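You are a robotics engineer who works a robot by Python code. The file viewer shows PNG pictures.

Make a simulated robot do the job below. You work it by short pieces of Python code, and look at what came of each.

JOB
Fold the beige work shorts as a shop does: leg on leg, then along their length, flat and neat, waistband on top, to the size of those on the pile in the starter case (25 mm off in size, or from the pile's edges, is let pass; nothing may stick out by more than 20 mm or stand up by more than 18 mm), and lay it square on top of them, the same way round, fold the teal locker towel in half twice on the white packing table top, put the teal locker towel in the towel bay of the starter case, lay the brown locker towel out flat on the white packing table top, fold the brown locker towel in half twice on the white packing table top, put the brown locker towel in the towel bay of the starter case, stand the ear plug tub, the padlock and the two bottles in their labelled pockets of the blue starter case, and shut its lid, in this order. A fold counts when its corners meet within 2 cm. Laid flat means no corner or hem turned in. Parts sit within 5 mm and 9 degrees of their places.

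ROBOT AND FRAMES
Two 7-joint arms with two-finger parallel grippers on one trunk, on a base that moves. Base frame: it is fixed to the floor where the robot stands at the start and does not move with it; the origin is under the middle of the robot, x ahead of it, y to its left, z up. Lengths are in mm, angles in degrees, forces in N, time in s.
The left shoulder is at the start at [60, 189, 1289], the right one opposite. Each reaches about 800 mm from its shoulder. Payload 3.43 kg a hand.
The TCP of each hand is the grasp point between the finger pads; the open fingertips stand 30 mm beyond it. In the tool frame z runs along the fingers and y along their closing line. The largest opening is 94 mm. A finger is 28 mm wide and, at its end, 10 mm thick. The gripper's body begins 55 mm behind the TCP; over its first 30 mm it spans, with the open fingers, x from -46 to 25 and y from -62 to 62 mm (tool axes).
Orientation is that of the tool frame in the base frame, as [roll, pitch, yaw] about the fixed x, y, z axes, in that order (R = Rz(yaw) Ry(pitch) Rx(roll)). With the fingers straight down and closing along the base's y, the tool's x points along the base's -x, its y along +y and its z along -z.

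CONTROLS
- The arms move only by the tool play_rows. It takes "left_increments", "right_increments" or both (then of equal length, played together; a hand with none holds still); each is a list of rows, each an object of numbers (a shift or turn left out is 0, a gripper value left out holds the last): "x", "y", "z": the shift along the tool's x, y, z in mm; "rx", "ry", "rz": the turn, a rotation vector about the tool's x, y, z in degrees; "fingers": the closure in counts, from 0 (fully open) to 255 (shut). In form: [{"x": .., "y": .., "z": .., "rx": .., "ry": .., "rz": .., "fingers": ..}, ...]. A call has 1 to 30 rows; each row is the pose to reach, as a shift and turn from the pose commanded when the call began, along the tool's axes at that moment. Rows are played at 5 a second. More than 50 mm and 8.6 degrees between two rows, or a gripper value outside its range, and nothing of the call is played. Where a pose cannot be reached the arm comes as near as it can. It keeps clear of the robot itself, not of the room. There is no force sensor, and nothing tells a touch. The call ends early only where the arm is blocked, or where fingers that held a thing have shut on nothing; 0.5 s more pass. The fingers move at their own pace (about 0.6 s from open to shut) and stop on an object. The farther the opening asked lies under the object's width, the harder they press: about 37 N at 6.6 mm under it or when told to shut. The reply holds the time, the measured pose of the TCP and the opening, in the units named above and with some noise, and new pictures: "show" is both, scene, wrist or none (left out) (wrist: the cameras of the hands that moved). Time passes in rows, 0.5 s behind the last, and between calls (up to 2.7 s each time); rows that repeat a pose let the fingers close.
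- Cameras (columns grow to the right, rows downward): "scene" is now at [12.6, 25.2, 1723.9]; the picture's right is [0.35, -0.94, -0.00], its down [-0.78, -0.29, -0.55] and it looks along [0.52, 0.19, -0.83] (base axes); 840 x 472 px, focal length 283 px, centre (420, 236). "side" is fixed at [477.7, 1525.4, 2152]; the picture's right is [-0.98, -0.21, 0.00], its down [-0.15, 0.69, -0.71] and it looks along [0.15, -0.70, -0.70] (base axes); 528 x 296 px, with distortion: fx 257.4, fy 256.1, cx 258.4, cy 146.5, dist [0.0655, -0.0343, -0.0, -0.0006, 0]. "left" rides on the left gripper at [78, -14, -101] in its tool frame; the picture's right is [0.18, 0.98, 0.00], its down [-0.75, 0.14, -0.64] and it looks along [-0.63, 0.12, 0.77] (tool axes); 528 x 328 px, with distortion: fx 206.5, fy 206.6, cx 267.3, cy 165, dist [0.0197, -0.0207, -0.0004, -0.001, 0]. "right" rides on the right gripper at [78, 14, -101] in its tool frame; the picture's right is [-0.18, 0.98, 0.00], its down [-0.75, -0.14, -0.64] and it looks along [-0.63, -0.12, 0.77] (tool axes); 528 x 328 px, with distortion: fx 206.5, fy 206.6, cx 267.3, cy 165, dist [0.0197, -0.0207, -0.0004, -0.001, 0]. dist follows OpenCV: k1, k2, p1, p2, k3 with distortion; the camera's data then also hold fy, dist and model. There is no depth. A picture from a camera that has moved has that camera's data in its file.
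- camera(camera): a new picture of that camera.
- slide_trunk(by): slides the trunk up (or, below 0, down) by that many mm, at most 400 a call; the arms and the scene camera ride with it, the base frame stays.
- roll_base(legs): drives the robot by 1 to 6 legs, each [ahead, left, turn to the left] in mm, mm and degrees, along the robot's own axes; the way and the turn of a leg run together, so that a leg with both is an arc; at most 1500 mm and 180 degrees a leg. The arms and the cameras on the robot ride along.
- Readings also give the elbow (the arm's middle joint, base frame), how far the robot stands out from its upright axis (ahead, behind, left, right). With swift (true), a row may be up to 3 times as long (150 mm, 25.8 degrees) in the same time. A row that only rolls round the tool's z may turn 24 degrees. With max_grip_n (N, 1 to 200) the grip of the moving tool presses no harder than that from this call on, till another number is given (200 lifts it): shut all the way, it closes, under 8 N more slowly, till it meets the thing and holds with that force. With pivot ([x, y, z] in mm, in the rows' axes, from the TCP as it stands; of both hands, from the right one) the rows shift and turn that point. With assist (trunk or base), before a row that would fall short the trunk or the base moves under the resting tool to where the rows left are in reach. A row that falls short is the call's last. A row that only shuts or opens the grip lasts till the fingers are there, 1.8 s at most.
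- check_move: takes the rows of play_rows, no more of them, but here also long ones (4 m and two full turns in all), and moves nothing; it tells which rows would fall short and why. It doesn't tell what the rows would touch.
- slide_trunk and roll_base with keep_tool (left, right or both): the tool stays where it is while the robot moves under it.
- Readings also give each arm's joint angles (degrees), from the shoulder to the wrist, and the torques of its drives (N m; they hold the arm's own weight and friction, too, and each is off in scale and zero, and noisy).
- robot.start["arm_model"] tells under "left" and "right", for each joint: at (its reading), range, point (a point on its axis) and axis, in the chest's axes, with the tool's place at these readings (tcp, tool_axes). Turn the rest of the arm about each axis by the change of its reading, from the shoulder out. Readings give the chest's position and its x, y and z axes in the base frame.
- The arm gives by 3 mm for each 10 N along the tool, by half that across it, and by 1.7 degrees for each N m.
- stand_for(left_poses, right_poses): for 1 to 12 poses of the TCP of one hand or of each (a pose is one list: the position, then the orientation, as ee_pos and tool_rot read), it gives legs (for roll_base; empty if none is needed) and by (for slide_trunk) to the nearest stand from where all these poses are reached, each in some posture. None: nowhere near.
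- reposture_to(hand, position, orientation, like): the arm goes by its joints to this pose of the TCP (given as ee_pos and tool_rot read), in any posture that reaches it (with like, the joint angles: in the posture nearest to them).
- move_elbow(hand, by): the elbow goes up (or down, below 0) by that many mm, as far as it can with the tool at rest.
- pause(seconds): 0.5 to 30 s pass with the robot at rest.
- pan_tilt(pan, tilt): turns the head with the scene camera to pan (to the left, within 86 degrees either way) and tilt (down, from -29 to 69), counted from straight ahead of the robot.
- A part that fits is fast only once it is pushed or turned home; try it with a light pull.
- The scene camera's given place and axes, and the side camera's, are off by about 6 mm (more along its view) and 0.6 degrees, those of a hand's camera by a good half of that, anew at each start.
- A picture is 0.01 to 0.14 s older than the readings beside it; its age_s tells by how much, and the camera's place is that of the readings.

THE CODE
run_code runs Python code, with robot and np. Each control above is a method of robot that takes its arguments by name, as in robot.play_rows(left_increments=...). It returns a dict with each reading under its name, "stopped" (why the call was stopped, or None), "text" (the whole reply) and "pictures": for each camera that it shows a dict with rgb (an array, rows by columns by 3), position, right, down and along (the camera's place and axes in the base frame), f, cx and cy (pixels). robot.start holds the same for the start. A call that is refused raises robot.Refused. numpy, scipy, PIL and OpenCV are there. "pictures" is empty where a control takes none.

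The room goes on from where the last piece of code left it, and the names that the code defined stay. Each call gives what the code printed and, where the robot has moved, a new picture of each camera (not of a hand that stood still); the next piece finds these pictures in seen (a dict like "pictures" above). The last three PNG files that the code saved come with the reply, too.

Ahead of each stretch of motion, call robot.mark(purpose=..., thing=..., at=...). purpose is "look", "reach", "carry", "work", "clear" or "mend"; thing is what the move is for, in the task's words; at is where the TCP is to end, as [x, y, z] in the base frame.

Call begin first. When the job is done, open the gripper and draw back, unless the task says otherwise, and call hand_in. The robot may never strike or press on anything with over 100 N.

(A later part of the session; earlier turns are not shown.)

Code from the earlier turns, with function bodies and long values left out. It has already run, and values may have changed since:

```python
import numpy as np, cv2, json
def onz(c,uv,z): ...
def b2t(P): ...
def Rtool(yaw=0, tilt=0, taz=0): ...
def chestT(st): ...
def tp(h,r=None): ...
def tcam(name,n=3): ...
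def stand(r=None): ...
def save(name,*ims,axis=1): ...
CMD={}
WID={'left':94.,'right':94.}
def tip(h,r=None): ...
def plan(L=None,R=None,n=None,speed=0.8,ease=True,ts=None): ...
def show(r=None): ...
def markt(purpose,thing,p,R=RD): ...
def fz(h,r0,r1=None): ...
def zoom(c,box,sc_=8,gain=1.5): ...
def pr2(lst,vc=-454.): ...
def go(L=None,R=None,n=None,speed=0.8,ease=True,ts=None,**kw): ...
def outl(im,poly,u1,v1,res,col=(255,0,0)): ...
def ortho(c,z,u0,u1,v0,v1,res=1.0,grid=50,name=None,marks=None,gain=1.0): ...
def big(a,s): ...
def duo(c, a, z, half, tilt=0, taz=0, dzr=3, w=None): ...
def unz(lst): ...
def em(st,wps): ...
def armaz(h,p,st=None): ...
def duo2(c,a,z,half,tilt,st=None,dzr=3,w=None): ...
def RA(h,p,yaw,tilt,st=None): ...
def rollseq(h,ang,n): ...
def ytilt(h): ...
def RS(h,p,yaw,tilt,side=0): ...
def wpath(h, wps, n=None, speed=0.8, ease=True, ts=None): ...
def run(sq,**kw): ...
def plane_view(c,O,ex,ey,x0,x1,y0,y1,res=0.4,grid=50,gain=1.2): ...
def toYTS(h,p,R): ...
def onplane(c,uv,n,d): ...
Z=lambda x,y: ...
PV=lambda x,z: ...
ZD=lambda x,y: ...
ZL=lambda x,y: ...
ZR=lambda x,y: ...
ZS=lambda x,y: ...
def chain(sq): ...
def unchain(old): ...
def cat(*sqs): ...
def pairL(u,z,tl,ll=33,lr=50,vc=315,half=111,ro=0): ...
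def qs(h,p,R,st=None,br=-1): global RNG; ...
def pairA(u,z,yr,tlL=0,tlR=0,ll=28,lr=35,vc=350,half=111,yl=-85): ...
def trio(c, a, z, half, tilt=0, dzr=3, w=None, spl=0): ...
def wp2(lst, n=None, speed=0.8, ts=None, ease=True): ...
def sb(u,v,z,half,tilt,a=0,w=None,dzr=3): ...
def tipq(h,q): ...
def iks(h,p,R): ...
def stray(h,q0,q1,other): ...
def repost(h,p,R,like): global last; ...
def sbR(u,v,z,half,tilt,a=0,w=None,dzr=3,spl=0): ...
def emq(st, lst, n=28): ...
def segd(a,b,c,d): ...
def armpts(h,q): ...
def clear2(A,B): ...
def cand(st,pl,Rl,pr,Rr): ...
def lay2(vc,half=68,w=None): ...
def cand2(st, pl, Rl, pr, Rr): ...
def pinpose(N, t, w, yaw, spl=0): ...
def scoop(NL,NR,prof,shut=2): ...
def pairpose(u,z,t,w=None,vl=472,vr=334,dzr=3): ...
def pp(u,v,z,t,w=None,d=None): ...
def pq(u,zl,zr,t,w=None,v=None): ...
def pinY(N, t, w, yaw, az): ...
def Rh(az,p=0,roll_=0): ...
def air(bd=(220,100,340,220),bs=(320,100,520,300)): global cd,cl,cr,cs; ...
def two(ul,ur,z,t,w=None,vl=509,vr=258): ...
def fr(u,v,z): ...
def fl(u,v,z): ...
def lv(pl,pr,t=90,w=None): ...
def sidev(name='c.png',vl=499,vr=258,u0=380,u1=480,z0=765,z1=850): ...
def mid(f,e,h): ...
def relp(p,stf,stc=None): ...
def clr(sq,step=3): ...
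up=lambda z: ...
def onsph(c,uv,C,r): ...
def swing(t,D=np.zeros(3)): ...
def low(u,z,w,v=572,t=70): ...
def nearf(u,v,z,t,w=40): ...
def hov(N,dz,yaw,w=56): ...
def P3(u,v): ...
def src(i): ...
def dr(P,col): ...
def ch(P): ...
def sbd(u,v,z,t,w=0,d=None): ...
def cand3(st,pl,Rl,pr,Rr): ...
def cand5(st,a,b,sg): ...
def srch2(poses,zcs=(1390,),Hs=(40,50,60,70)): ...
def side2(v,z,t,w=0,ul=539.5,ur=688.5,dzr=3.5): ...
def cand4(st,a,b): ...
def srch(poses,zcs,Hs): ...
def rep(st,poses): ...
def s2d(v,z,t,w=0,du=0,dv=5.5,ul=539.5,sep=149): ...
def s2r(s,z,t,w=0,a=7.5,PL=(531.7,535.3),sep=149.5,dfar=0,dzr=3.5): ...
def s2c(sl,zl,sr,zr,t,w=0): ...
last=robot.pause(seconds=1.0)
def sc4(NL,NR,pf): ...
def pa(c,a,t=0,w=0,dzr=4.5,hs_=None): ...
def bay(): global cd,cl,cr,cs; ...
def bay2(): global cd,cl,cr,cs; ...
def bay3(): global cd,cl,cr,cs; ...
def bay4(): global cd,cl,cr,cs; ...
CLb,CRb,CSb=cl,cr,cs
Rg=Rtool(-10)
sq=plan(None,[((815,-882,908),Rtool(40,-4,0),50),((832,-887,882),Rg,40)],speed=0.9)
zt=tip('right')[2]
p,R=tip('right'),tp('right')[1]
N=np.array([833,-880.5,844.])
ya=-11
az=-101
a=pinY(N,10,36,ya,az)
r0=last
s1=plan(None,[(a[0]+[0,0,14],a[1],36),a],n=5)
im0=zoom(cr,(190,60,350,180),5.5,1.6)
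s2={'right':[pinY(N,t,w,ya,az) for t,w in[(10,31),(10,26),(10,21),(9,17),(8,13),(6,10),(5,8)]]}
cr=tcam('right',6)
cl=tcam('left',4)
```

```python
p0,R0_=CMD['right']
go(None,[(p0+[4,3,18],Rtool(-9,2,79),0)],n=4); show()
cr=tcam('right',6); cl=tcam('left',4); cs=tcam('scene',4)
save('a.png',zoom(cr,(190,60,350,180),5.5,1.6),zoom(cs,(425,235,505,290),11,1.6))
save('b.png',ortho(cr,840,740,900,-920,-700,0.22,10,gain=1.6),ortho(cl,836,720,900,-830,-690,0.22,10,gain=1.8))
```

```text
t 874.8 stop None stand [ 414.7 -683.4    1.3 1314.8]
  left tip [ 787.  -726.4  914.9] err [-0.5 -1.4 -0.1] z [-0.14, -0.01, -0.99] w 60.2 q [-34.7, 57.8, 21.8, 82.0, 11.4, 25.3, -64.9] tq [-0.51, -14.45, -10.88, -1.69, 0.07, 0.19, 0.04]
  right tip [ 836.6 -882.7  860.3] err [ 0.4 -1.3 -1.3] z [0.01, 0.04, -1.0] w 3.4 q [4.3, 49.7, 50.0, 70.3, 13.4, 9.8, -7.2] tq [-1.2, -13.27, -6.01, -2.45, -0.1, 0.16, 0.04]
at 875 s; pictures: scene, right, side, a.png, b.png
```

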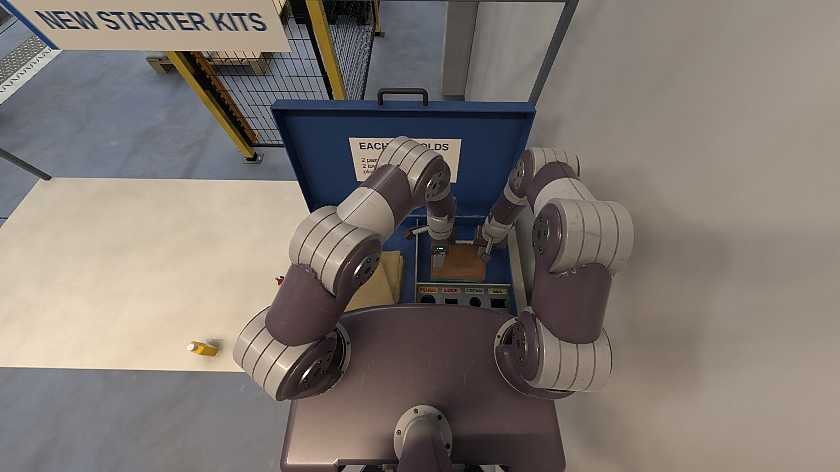

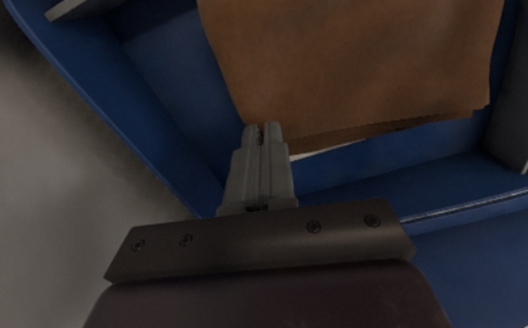

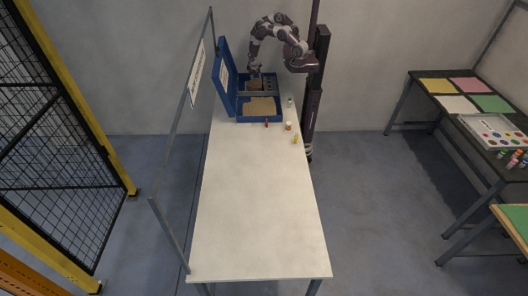

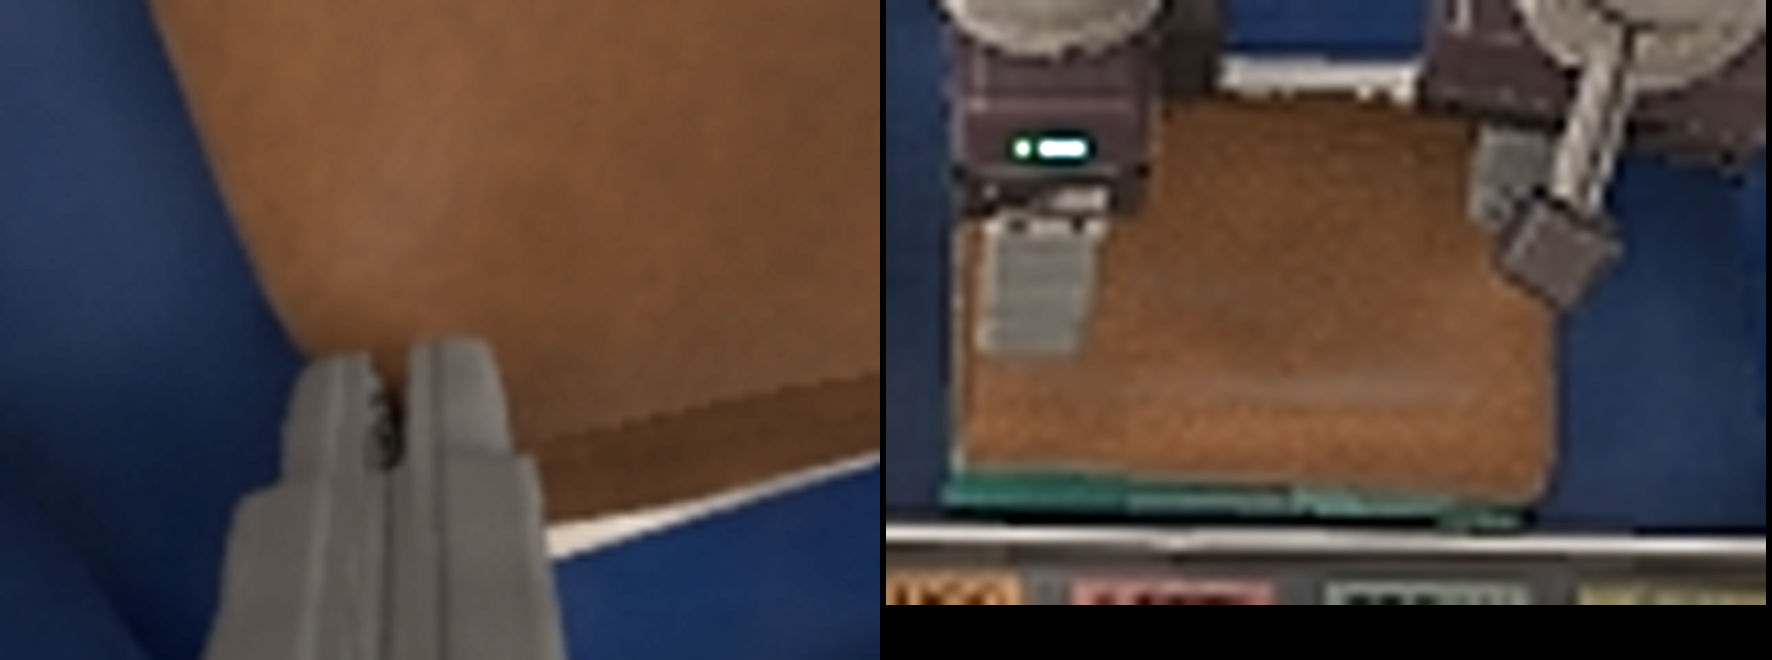

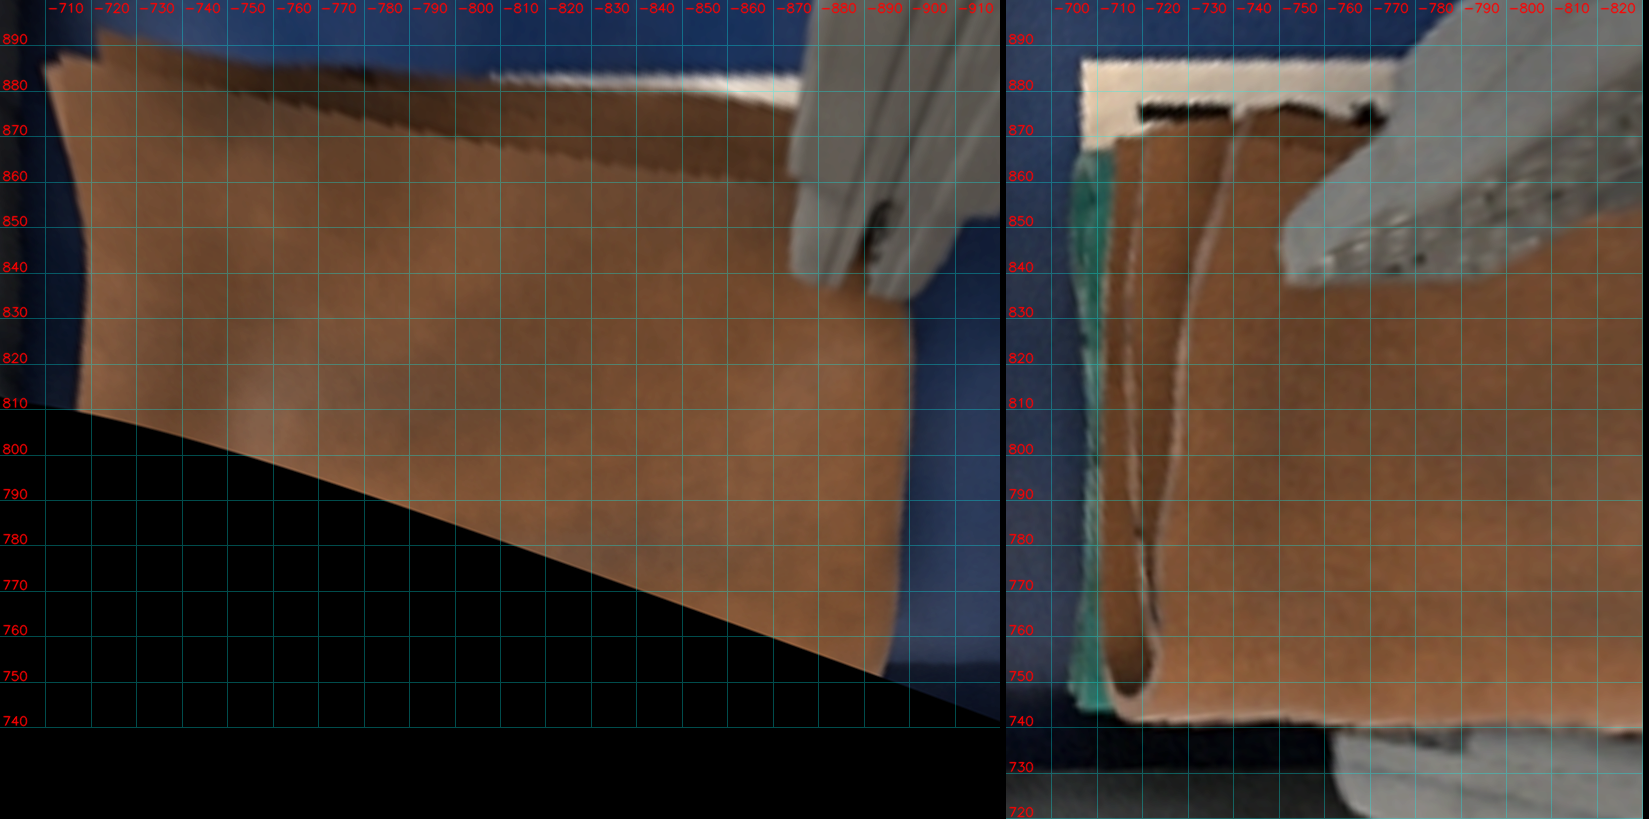

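```python
CRc=cr
N=np.array([833,-879,841.]); ya=-9; az=-99
a=pinY(N,23,38,ya,az)
sq=plan(None,[(a[0]+[0,0,27],a[1],38)],n=5)
run(sq); show()
cr=tcam('right',8); CRd=cr
save('a.png',zoom(cr,(170,50,370,190),6,1.6))
save('b.png',ortho(cr,840,740,900,-920,-700,0.22,10,gain=1.6))
print(cr['position'])
save('c.png',zoom(cr,(60,0,260,200),4.5,1.6))
```

```text
t 876.3 stop None stand [ 414.7 -683.4    1.3 1314.8]
  left tip [ 787.1 -726.5  914.8] err [-0.4 -1.4 -0.2] z [-0.14, -0.01, -0.99] w 60.2 q [-34.7, 57.8, 21.8, 82.0, 11.5, 25.3, -65.0] tq [-0.5, -14.34, -10.78, -1.57, -0.04, 0.13, 0.06]
  right tip [ 830.6 -897.6  859.5] err [ 0.3 -1.3 -1.1] z [0.06, 0.39, -0.92] w 38.4 q [20.1, 45.5, 70.6, 46.7, 48.8, 30.6, -55.5] tq [-0.29, -11.78, -5.88, -3.17, -0.13, 0.45, -0.03]
[ 747.  -922.2  985. ]
at 876 s; pictures: scene, right, side, a.png, b.png, c.png
```

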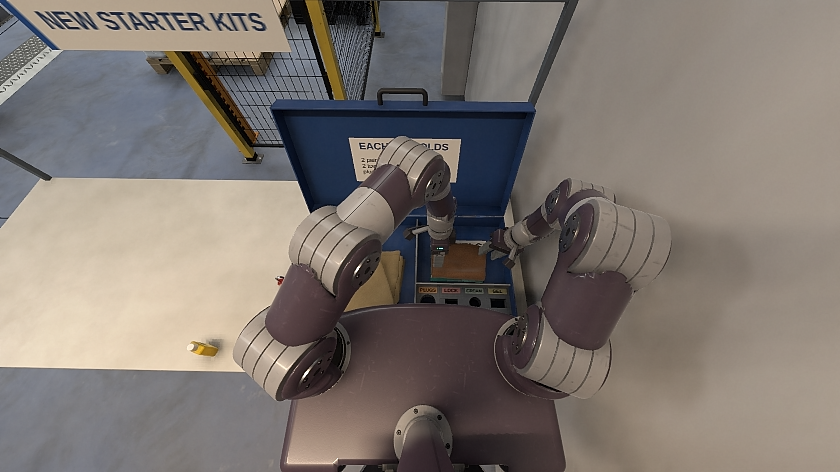

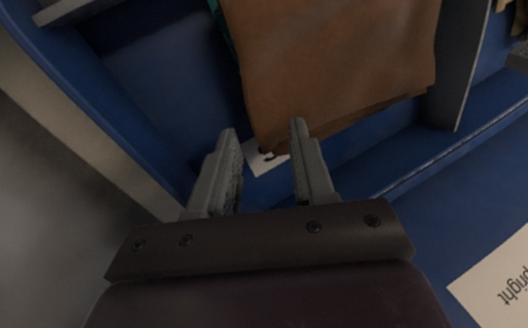

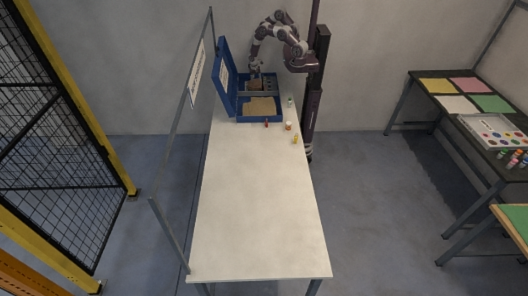

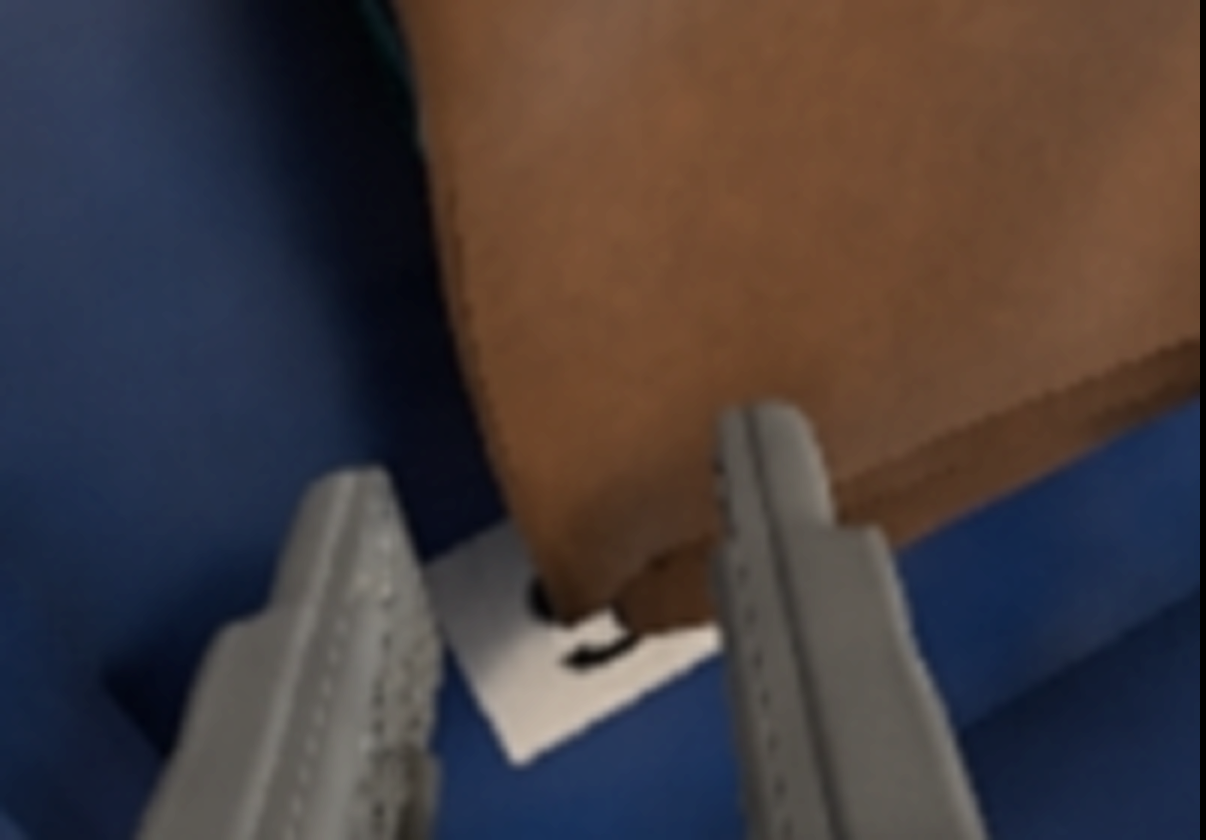

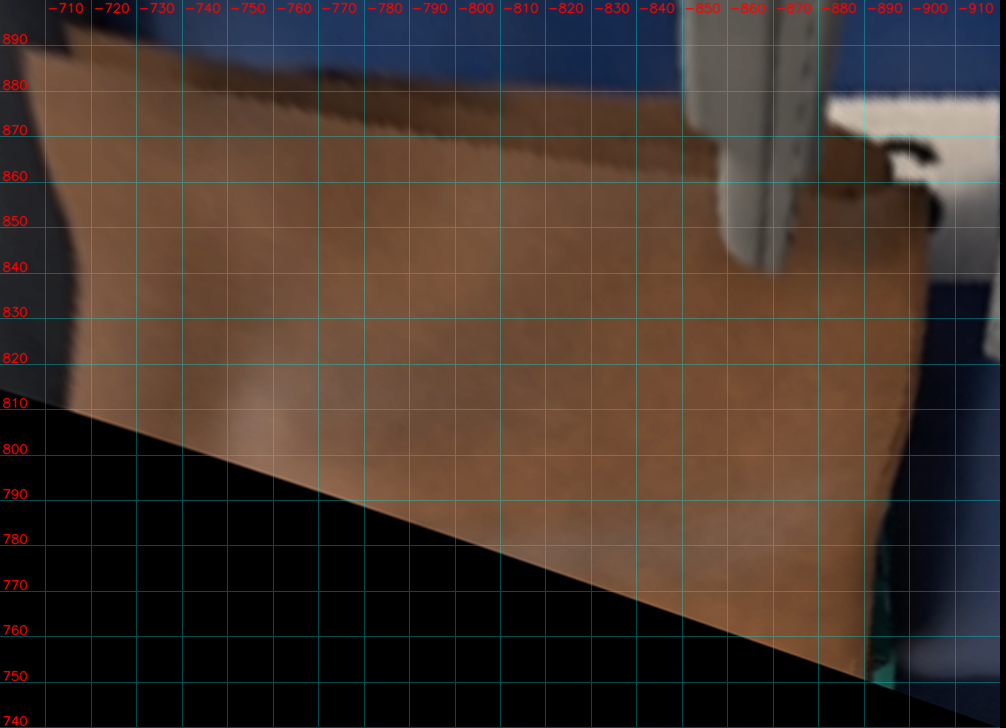

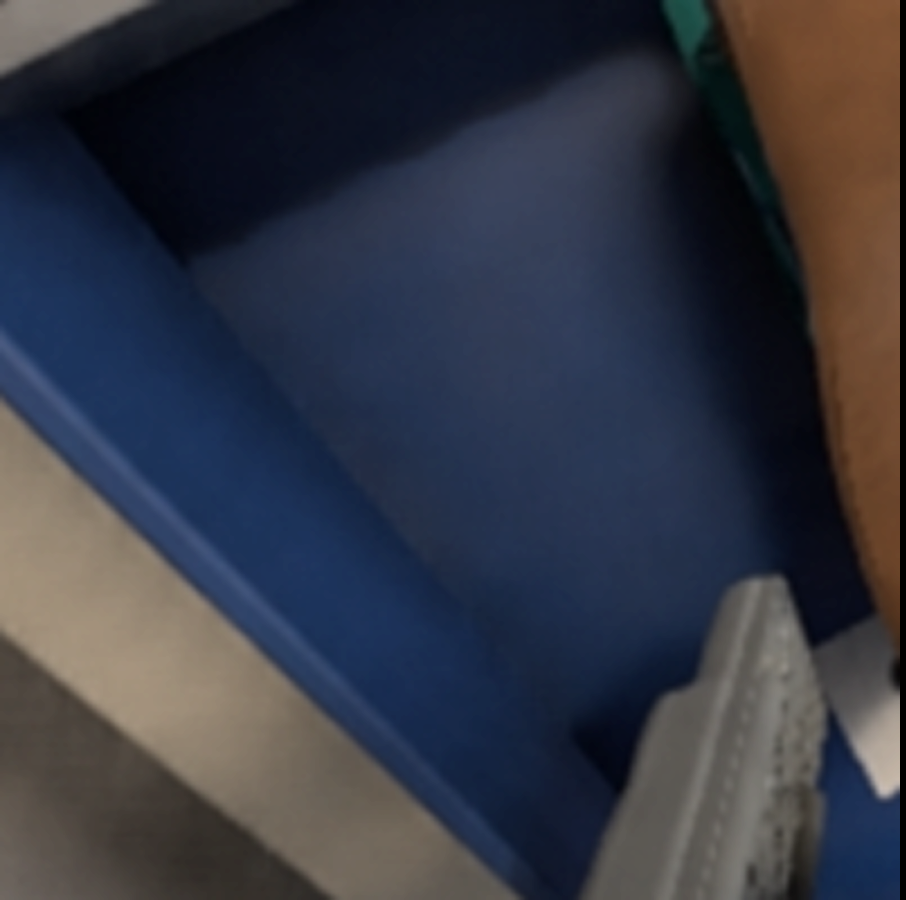

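```python
st=stand(); Rs,o=chestT(st)
P=armpts('right',np.array(last['right_joint angles']))
print(np.round(np.array(P)@Rs.T+o)[::max(1,len(P)//12)]); print(b2t(last['right_elbow']))
cs=tcam('scene',4); cd=tcam('side',6)
save('a.png',zoom(cs,(440,140,700,330),5,1.3))
save('b.png',zoom(cd,(215,0,345,110),9,1.4))
```

```text
[[ 583. -907. 1427.]
 [ 704. -948. 1326.]
 [ 812. -985. 1078.]
 [ 818. -945.  981.]]
[ 707.4 -949.7 1325. ]
at 876 s; pictures: a.png, b.png
```

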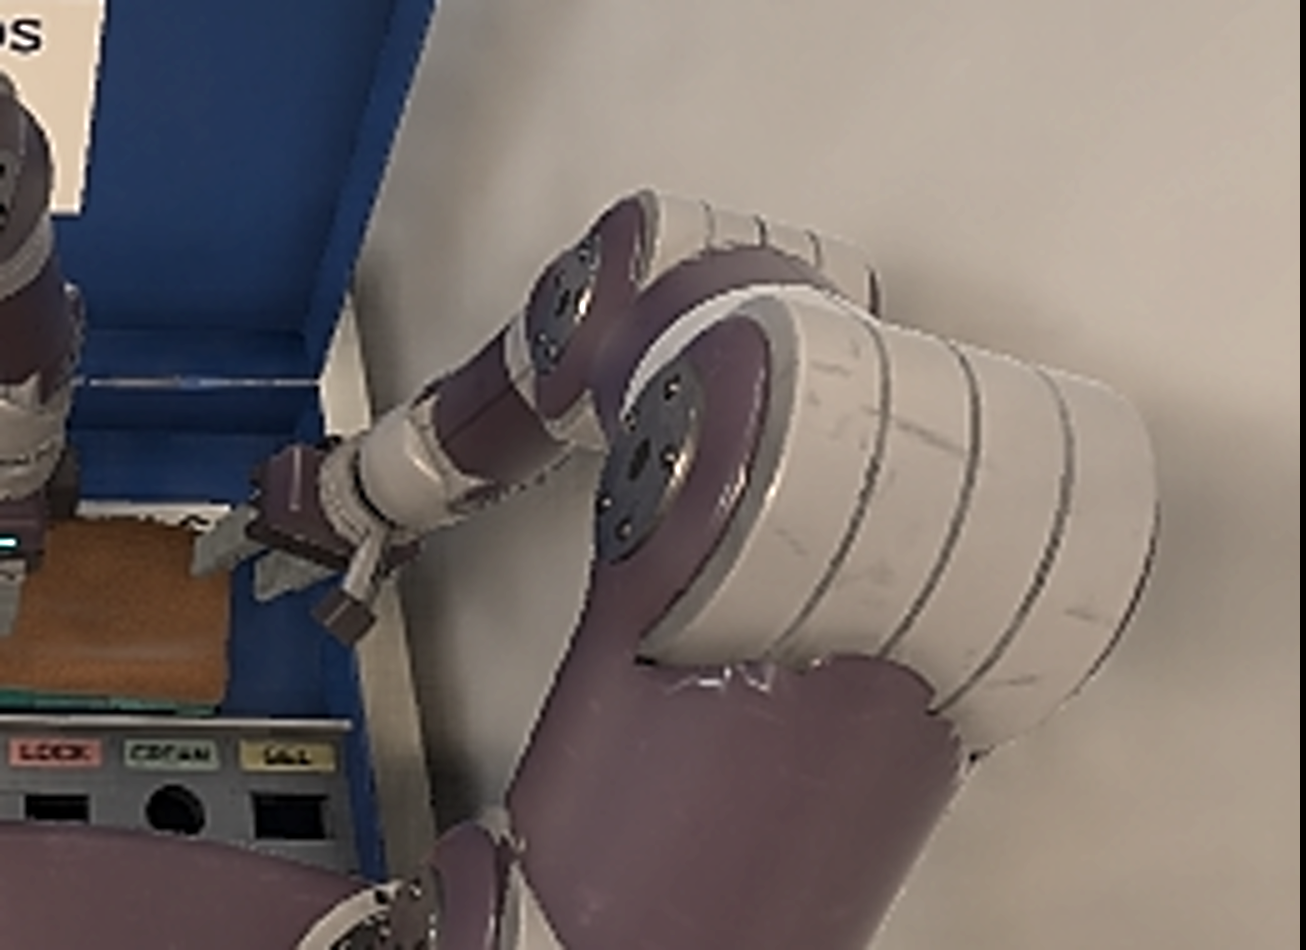

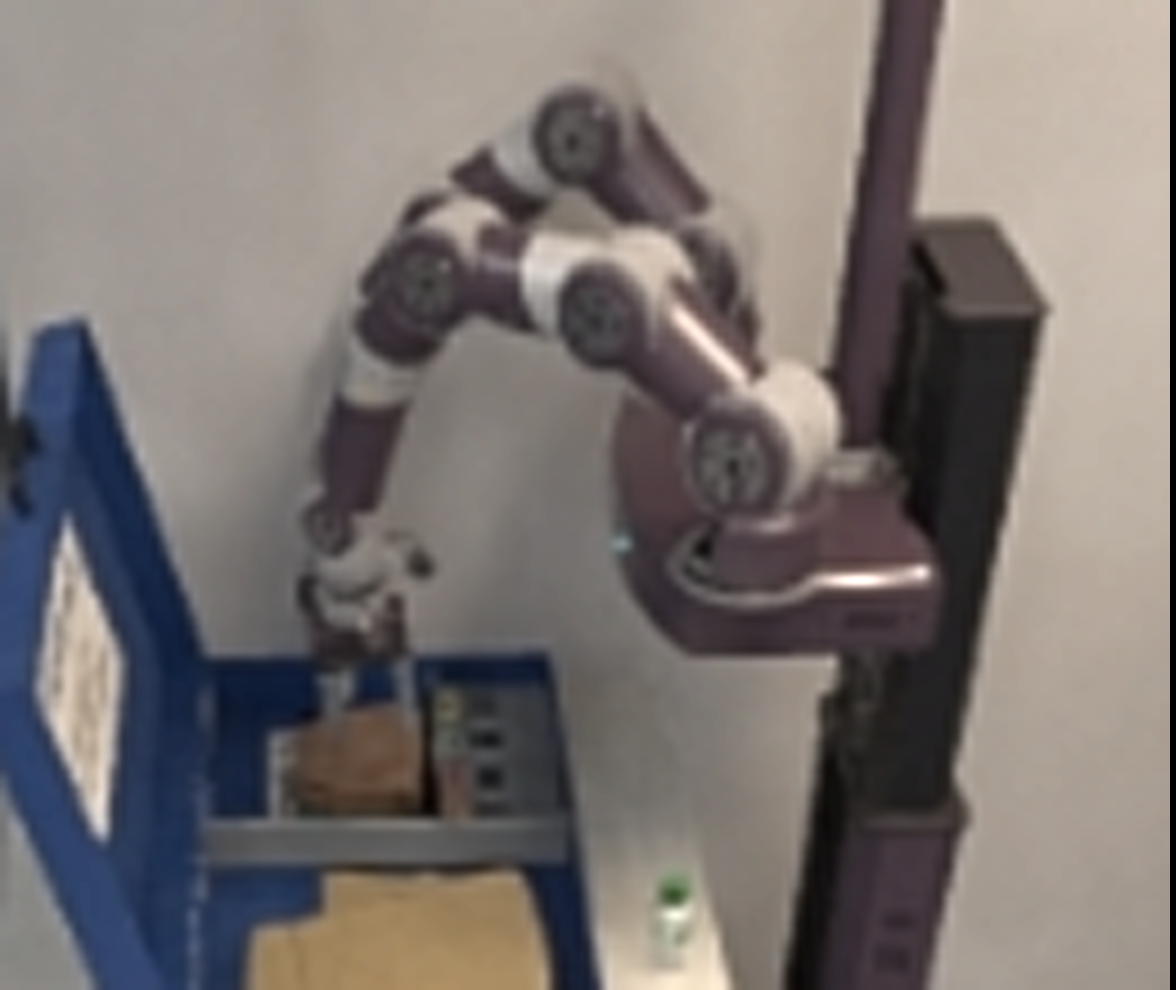

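```python
f=lambda px:(60+px[0]/4.5-.39,px[1]/4.5-.39)
for px in[(70,120),(190,265),(460,585),(575,725)]: print('bottom',np.round(onz(cr,f(px),806),1))
for px in[(0,330),(250,590),(520,860)]: print('top inner',[np.round(onplane(cr,f(px),[0,1,0],v),1).tolist() for v in(-972,-977,-982)])
for px in[(0,390),(250,655),(470,880)]: print('top outer',np.round(onz(cr,f(px),876),1))
g=lambda px:(170+px[0]/6-.42,50+px[1]/6-.42)
print('label',np.round(onz(cr,g((517,767)),806),1))
for px in[(565,625),(490,460),(450,310),(420,130)]: print('edge',[np.round(onz(cr,g(px),z),1).tolist() for z in(832,842,852)])
print('lower',[np.round(onz(cr,g((612,610)),z),1).tolist() for z in(822,830)])
for t in (20,23):
  for w in(38,8):
    p,R,_=pinY(N,t,w,ya,az); print(t,w,[np.round(p-R[:,2]*85-R[:,1]*62+R[:,0]*x) for x in(-46,25)])
```

```text
bottom [ 733.1 -969.4  806. ]
bottom [ 752.6 -969.   806. ]
bottom [ 811.  -968.2  806. ]
bottom [ 847.8 -968.3  806. ]
top inner [[748.7, -972.0, 863.3], [748.9, -977.0, 851.1], [749.0, -982.0, 838.9]]
top inner [[779.5, -972.0, 864.5], [782.8, -977.0, 852.4], [786.1, -982.0, 840.3]]
top inner [[829.9, -972.0, 865.5], [838.2, -977.0, 853.5], [846.5, -982.0, 841.5]]
top outer [ 752.2 -970.5  876. ]
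top outer [ 782.2 -972.2  876. ]
top outer [ 821.4 -974.3  876. ]
label [ 909.9 -919.6  806. ]
edge [[865.2, -902.6, 832.0], [857.5, -903.9, 842.0], [849.7, -905.2, 852.0]]
edge [[833.4, -902.4, 832.0], [827.7, -903.7, 842.0], [822.1, -905.0, 852.0]]
edge [[811.7, -899.0, 832.0], [807.4, -900.5, 842.0], [803.2, -902.0, 852.0]]
edge [[790.7, -893.5, 832.0], [787.9, -895.4, 842.0], [785.0, -897.3, 852.0]]
lower [[875.1, -893.0, 822.0], [868.8, -894.4, 830.0]]
20 38 [array([ 862., -990.,  893.]), array([ 792., -979.,  893.])]
20 8 [array([ 864., -976.,  898.]), array([ 794., -965.,  898.])]
23 38 [array([ 862., -993.,  888.]), array([ 791., -982.,  888.])]
23 8 [array([ 864., -979.,  893.]), array([ 794., -968.,  893.])]
at 876 s; pictures: none, as the robot has not moved
```

```python
N=np.array([831,-879,841.]); a=pinY(N,23,38,ya,az); r0=last
s1=plan(None,[a],n=4); run(s1); print(fz('right',r0))
cr=tcam('right',5); CRe=cr; im0=zoom(cr,(190,60,350,180),5.5,1.6)
run({'right':[pinY(N,23,w,ya,az) for w in(33,28,24,20)]}); show(); print(fz('right',r0))
cr=tcam('right',6)
save('a.png',im0,zoom(cr,(190,60,350,180),5.5,1.6))
```

```text
(np.float64(0.027576554825665515), [-0.77, -0.77, 1.1, 0.32, 0.09, -0.1, -0.03])
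t 878.7 stop None stand [ 414.7 -683.4    1.3 1314.8]
  left tip [ 787.  -726.6  914.8] err [-0.4 -1.5 -0.2] z [-0.14, -0.01, -0.99] w 60.2 q [-34.7, 57.8, 21.8, 82.0, 11.4, 25.3, -64.9] tq [-0.8, -14.41, -10.4, -1.33, 0.05, 0.19, 0.03]
  right tip [ 829.6 -889.5  836.1] err [ 0.1 -1.4 -1. ] z [0.06, 0.39, -0.92] w 18.7 q [19.0, 51.2, 69.7, 42.8, 50.6, 30.1, -56.3] tq [-0.68, -12.57, -5.12, -2.47, -0.1, 0.64, 0.08]
(np.float64(-0.21079501727235161), [-0.39, -0.79, 0.76, 0.7, 0.03, 0.19, 0.11])
at 879 s; pictures: scene, right, side, a.png
```

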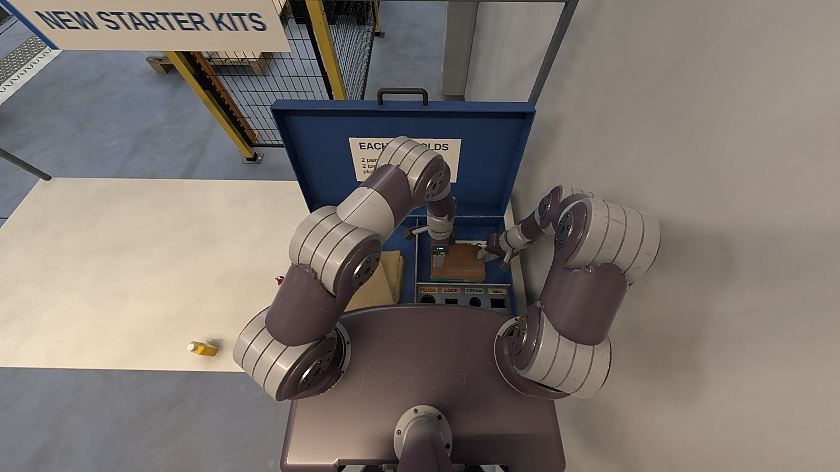

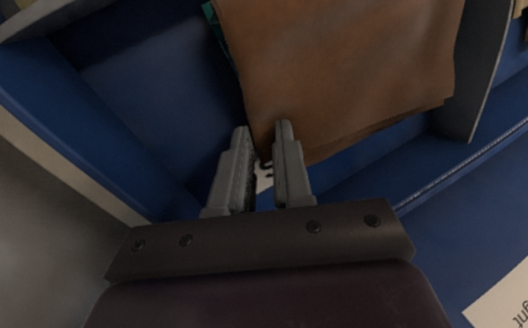

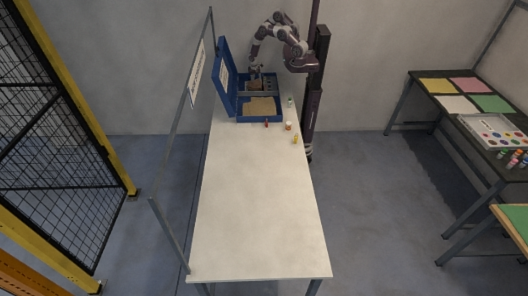

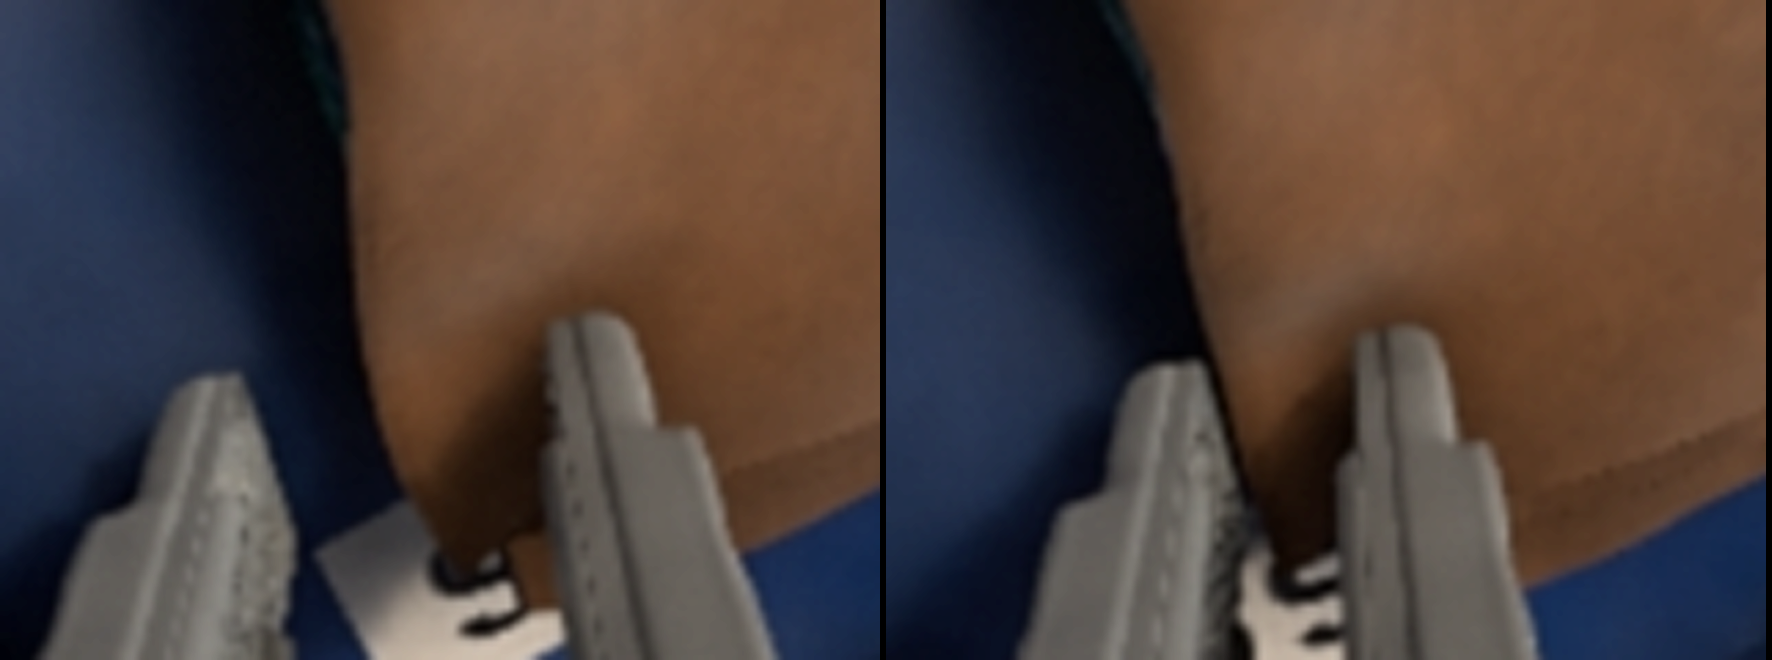

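```python
sq={'right':[pinY(N+[0,0,dz],23,w,ya,az) for w,dz in((16,-.5),(12,-1),(8,-1.5))]}
sq['right']+=[(sq['right'][-1][0],sq['right'][-1][1],0)]*2
run(sq); show(); print(fz('right',r0))
cr=tcam('right',6); cs=tcam('scene',4)
save('a.png',zoom(cr,(190,60,350,180),5.5,1.6),zoom(cs,(425,235,505,290),11,1.6))
```

```text
t 880.8 stop None stand [ 414.7 -683.4    1.3 1314.8]
  left tip [ 787.  -726.4  914.9] err [-0.5 -1.4 -0.1] z [-0.14, -0.01, -0.99] w 60.2 q [-34.7, 57.8, 21.8, 82.0, 11.4, 25.3, -64.9] tq [-0.49, -14.19, -10.64, -1.54, 0.05, 0.14, 0.02]
  right tip [ 830.7 -883.8  836.8] err [ 0.3 -1.2 -1.2] z [0.06, 0.38, -0.92] w 4.1 q [18.0, 50.6, 70.2, 43.0, 51.4, 29.5, -56.1] tq [-0.69, -11.99, -4.92, -3.0, -0.01, 0.48, 0.09]
(np.float64(0.8926278119002519), [-0.4, -0.21, 0.96, 0.17, 0.12, 0.03, 0.12])
at 881 s; pictures: scene, right, side, a.png
```

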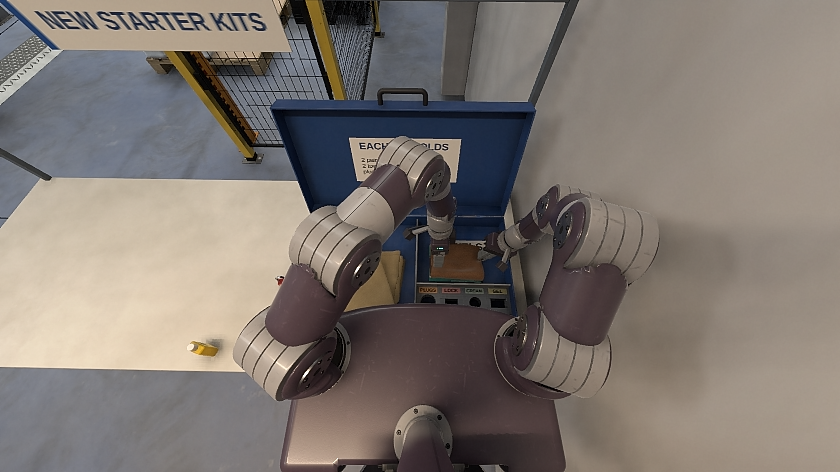

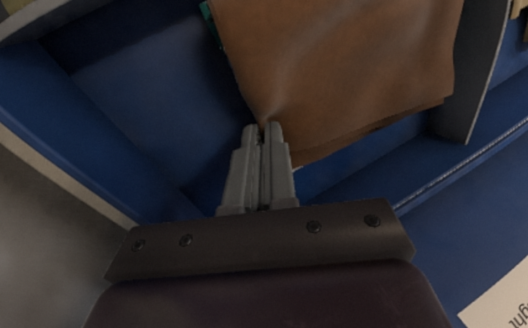

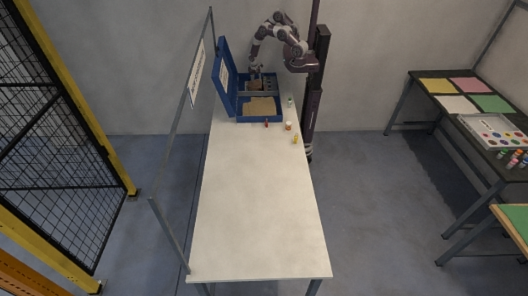

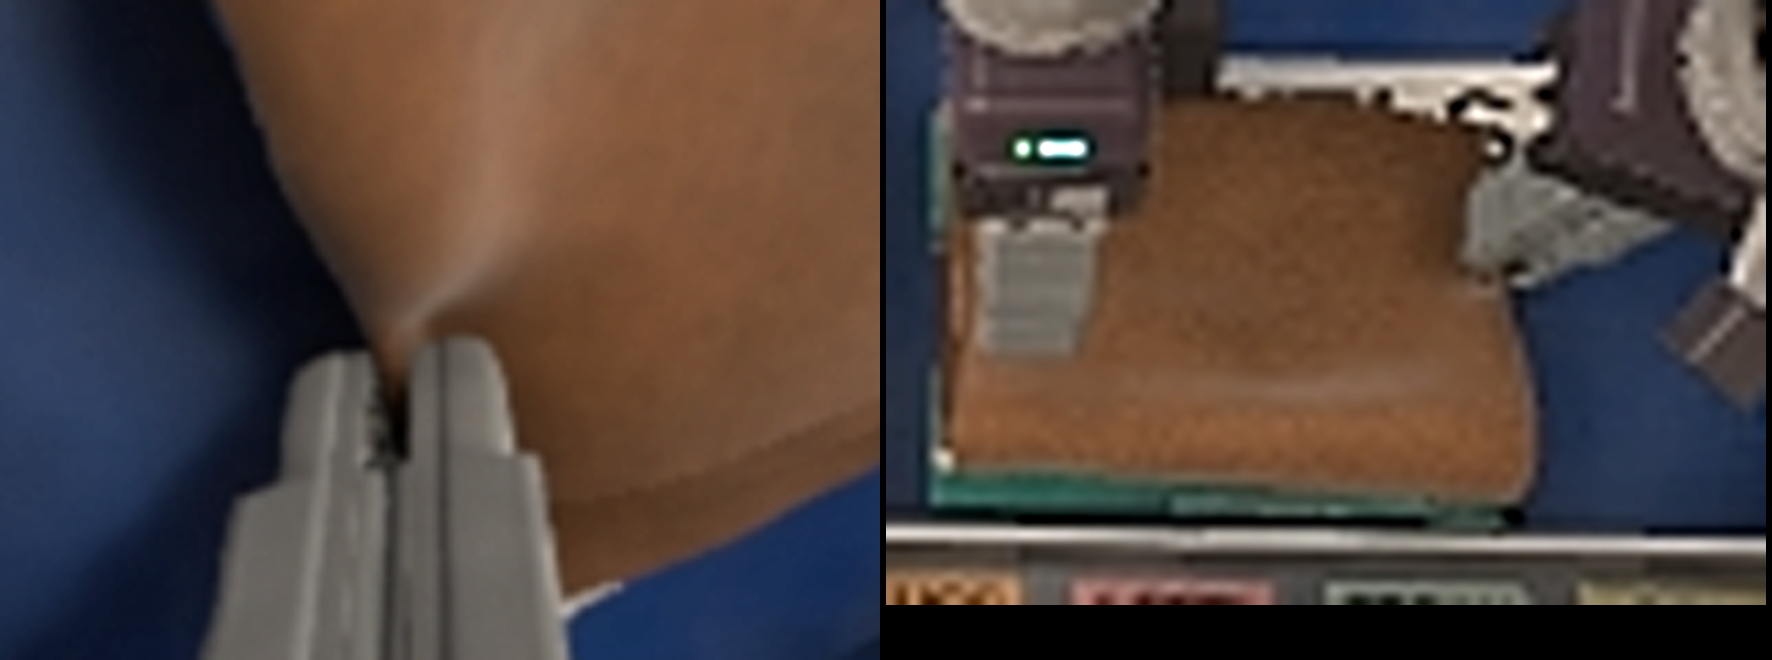

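```python
p0,R0_=CMD['right']
go(None,[(p0+[2,0,28],R0_,0)],n=5); show()
def mv():
    global cr,cl,cs,cd
    cr=tcam('right',6); cl=tcam('left',6); cs=tcam('scene',4); cd=tcam('side',6)
    save('a.png',zoom(cr,(170,0,470,190),3.4,1.6),zoom(cs,(425,235,505,290),10,1.6))
    save('b.png',ortho(cr,835,740,910,-920,-700,0.22,10,gain=1.6),ortho(cl,836,720,900,-830,-690,0.22,10,gain=1.8))
mv()
```

```text
t 882.1 stop None stand [ 414.7 -683.4    1.3 1314.8]
  left tip [ 787.  -726.4  914.9] err [-0.5 -1.4 -0.1] z [-0.14, -0.01, -0.99] w 60.2 q [-34.7, 57.8, 21.8, 82.0, 11.4, 25.3, -64.9] tq [-0.73, -14.22, -10.17, -1.32, 0.08, 0.11, 0.03]
  right tip [ 832.2 -883.9  864.9] err [-0.2 -1.3 -1.1] z [0.06, 0.38, -0.92] w 4.1 q [17.9, 43.7, 71.5, 47.8, 50.2, 30.1, -54.6] tq [-0.83, -11.88, -6.03, -2.96, -0.06, 0.53, 0.11]
at 882 s; pictures: scene, right, side, a.png, b.png
```

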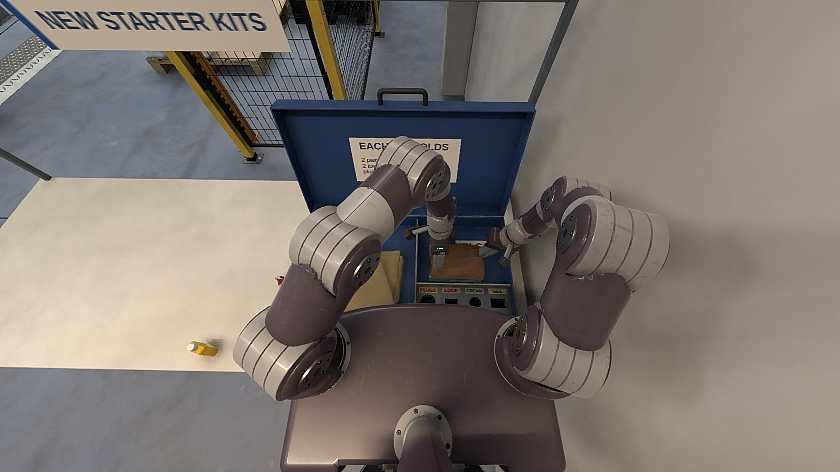

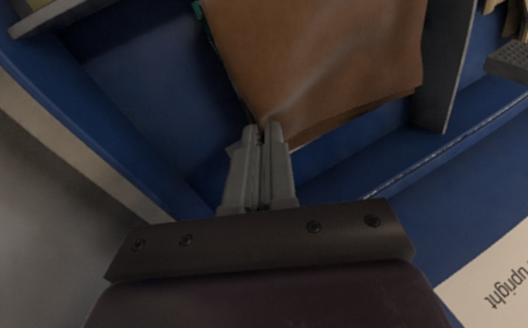

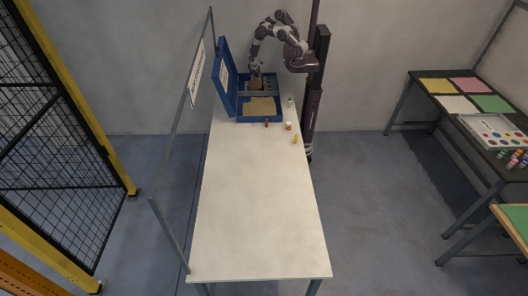

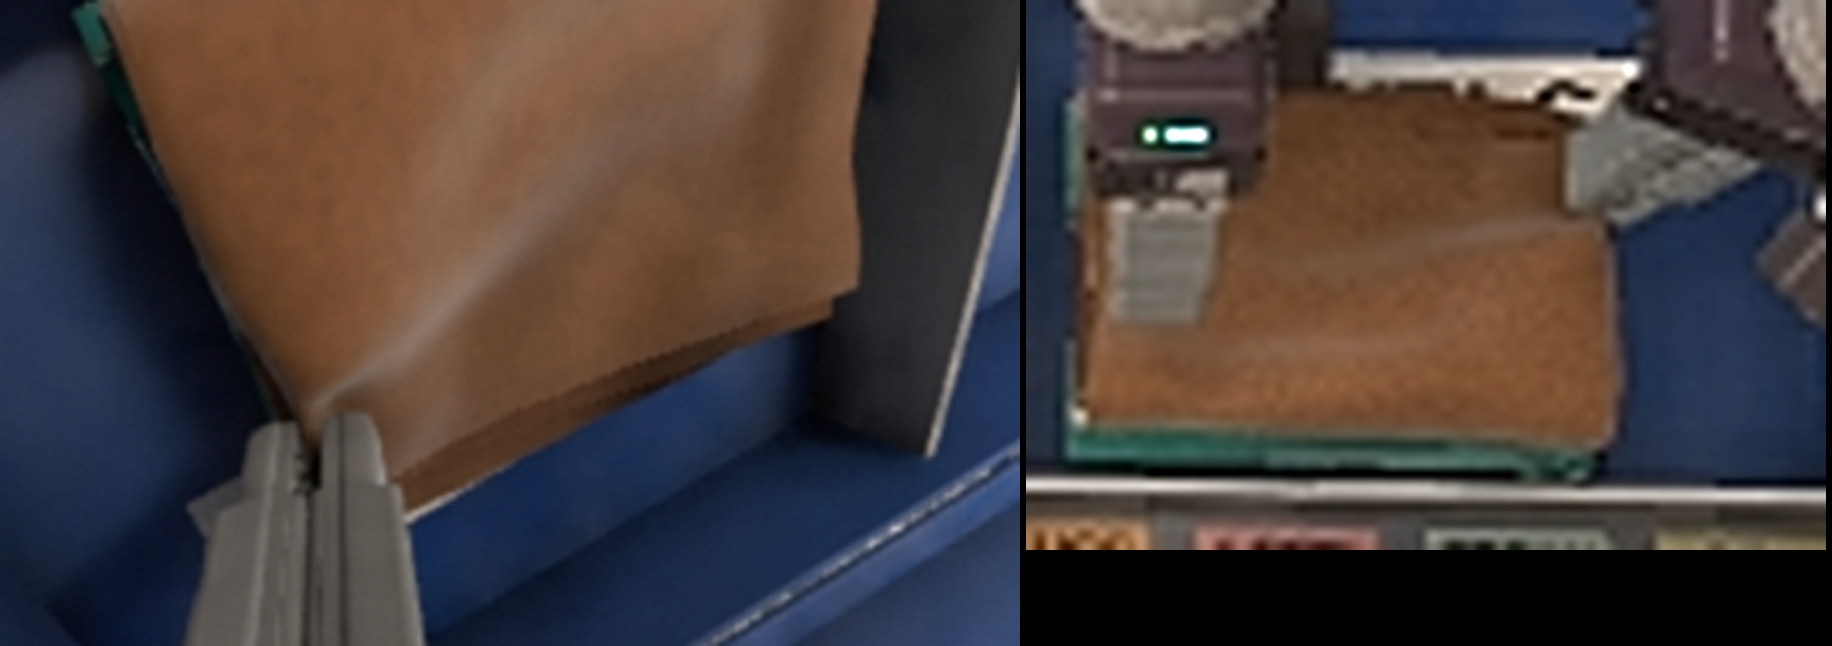

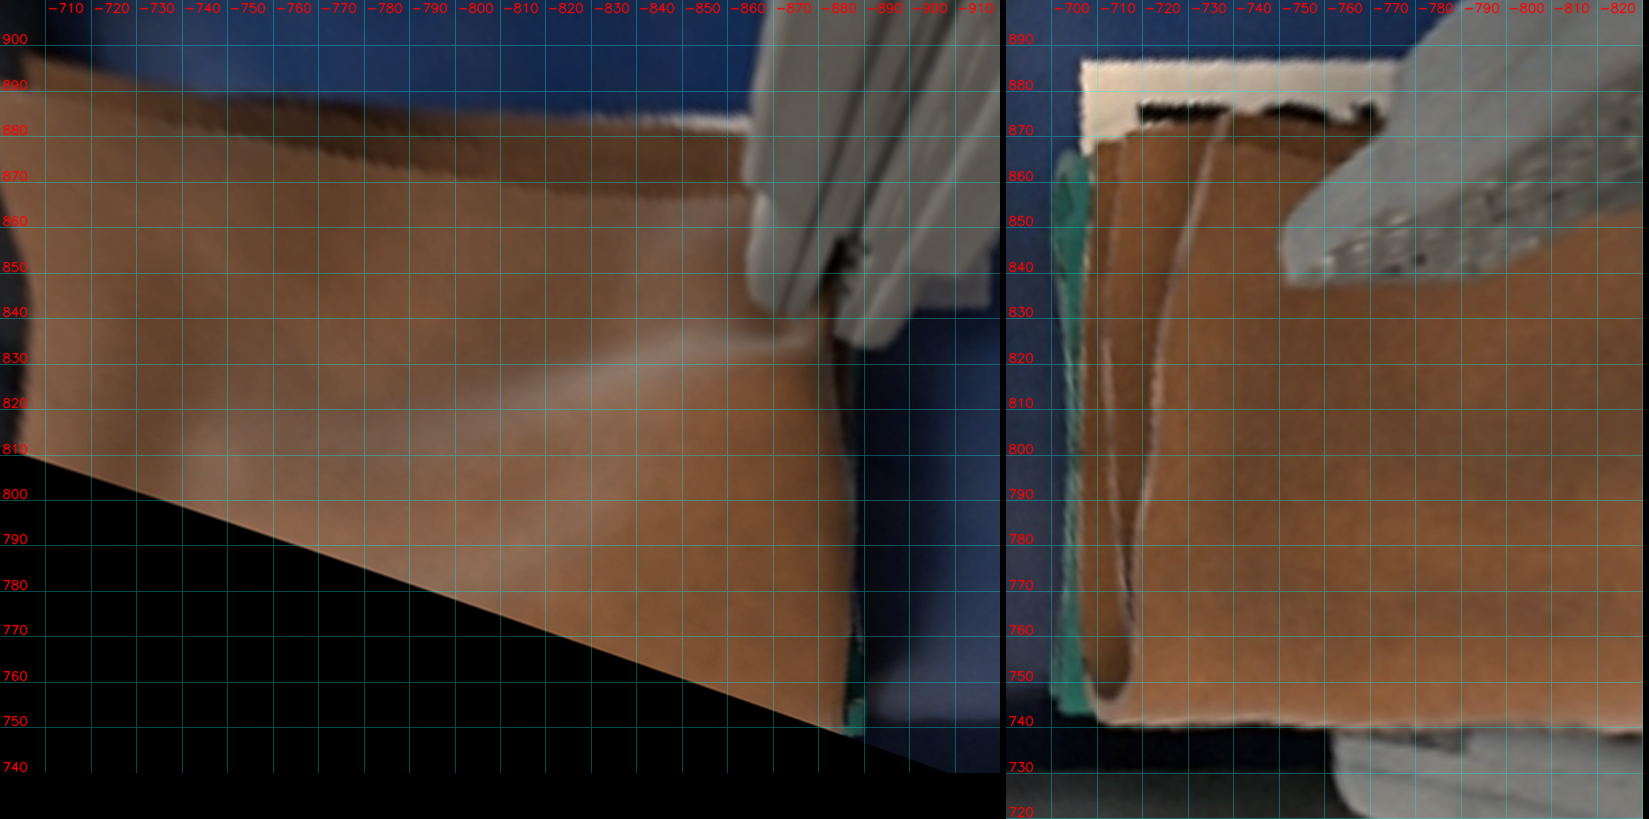

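```python
def rg(p,ya,t=23): return (np.array(p,float),Rtool(ya,t,ya+90),0)
markt('mend','brown locker towel',(856,-870,845),rg((0,0,0),-2)[1])
sq=plan(None,[rg((838,-877,886),-7),rg((850,-871,882),-4),rg((856,-869,864),-2)],n=9)
run(sq); show(); mv()
```

```text
t 884.5 stop None stand [ 414.7 -683.4    1.3 1314.8]
  left tip [ 787.1 -726.5  914.8] err [-0.4 -1.4 -0.2] z [-0.14, -0.01, -0.99] w 60.2 q [-34.7, 57.8, 21.8, 82.0, 11.4, 25.3, -64.9] tq [-0.63, -14.11, -10.27, -1.56, 0.0, 0.2, 0.04]
  right tip [ 856.3 -870.3  863.1] err [ 0.3 -1.3 -0.9] z [0.01, 0.39, -0.92] w 4.1 q [14.8, 50.1, 63.9, 44.9, 43.7, 33.9, -51.0] tq [-1.35, -13.49, -6.11, -2.95, -0.08, 0.46, 0.01]
at 885 s; pictures: scene, right, side, a.png, b.png
```

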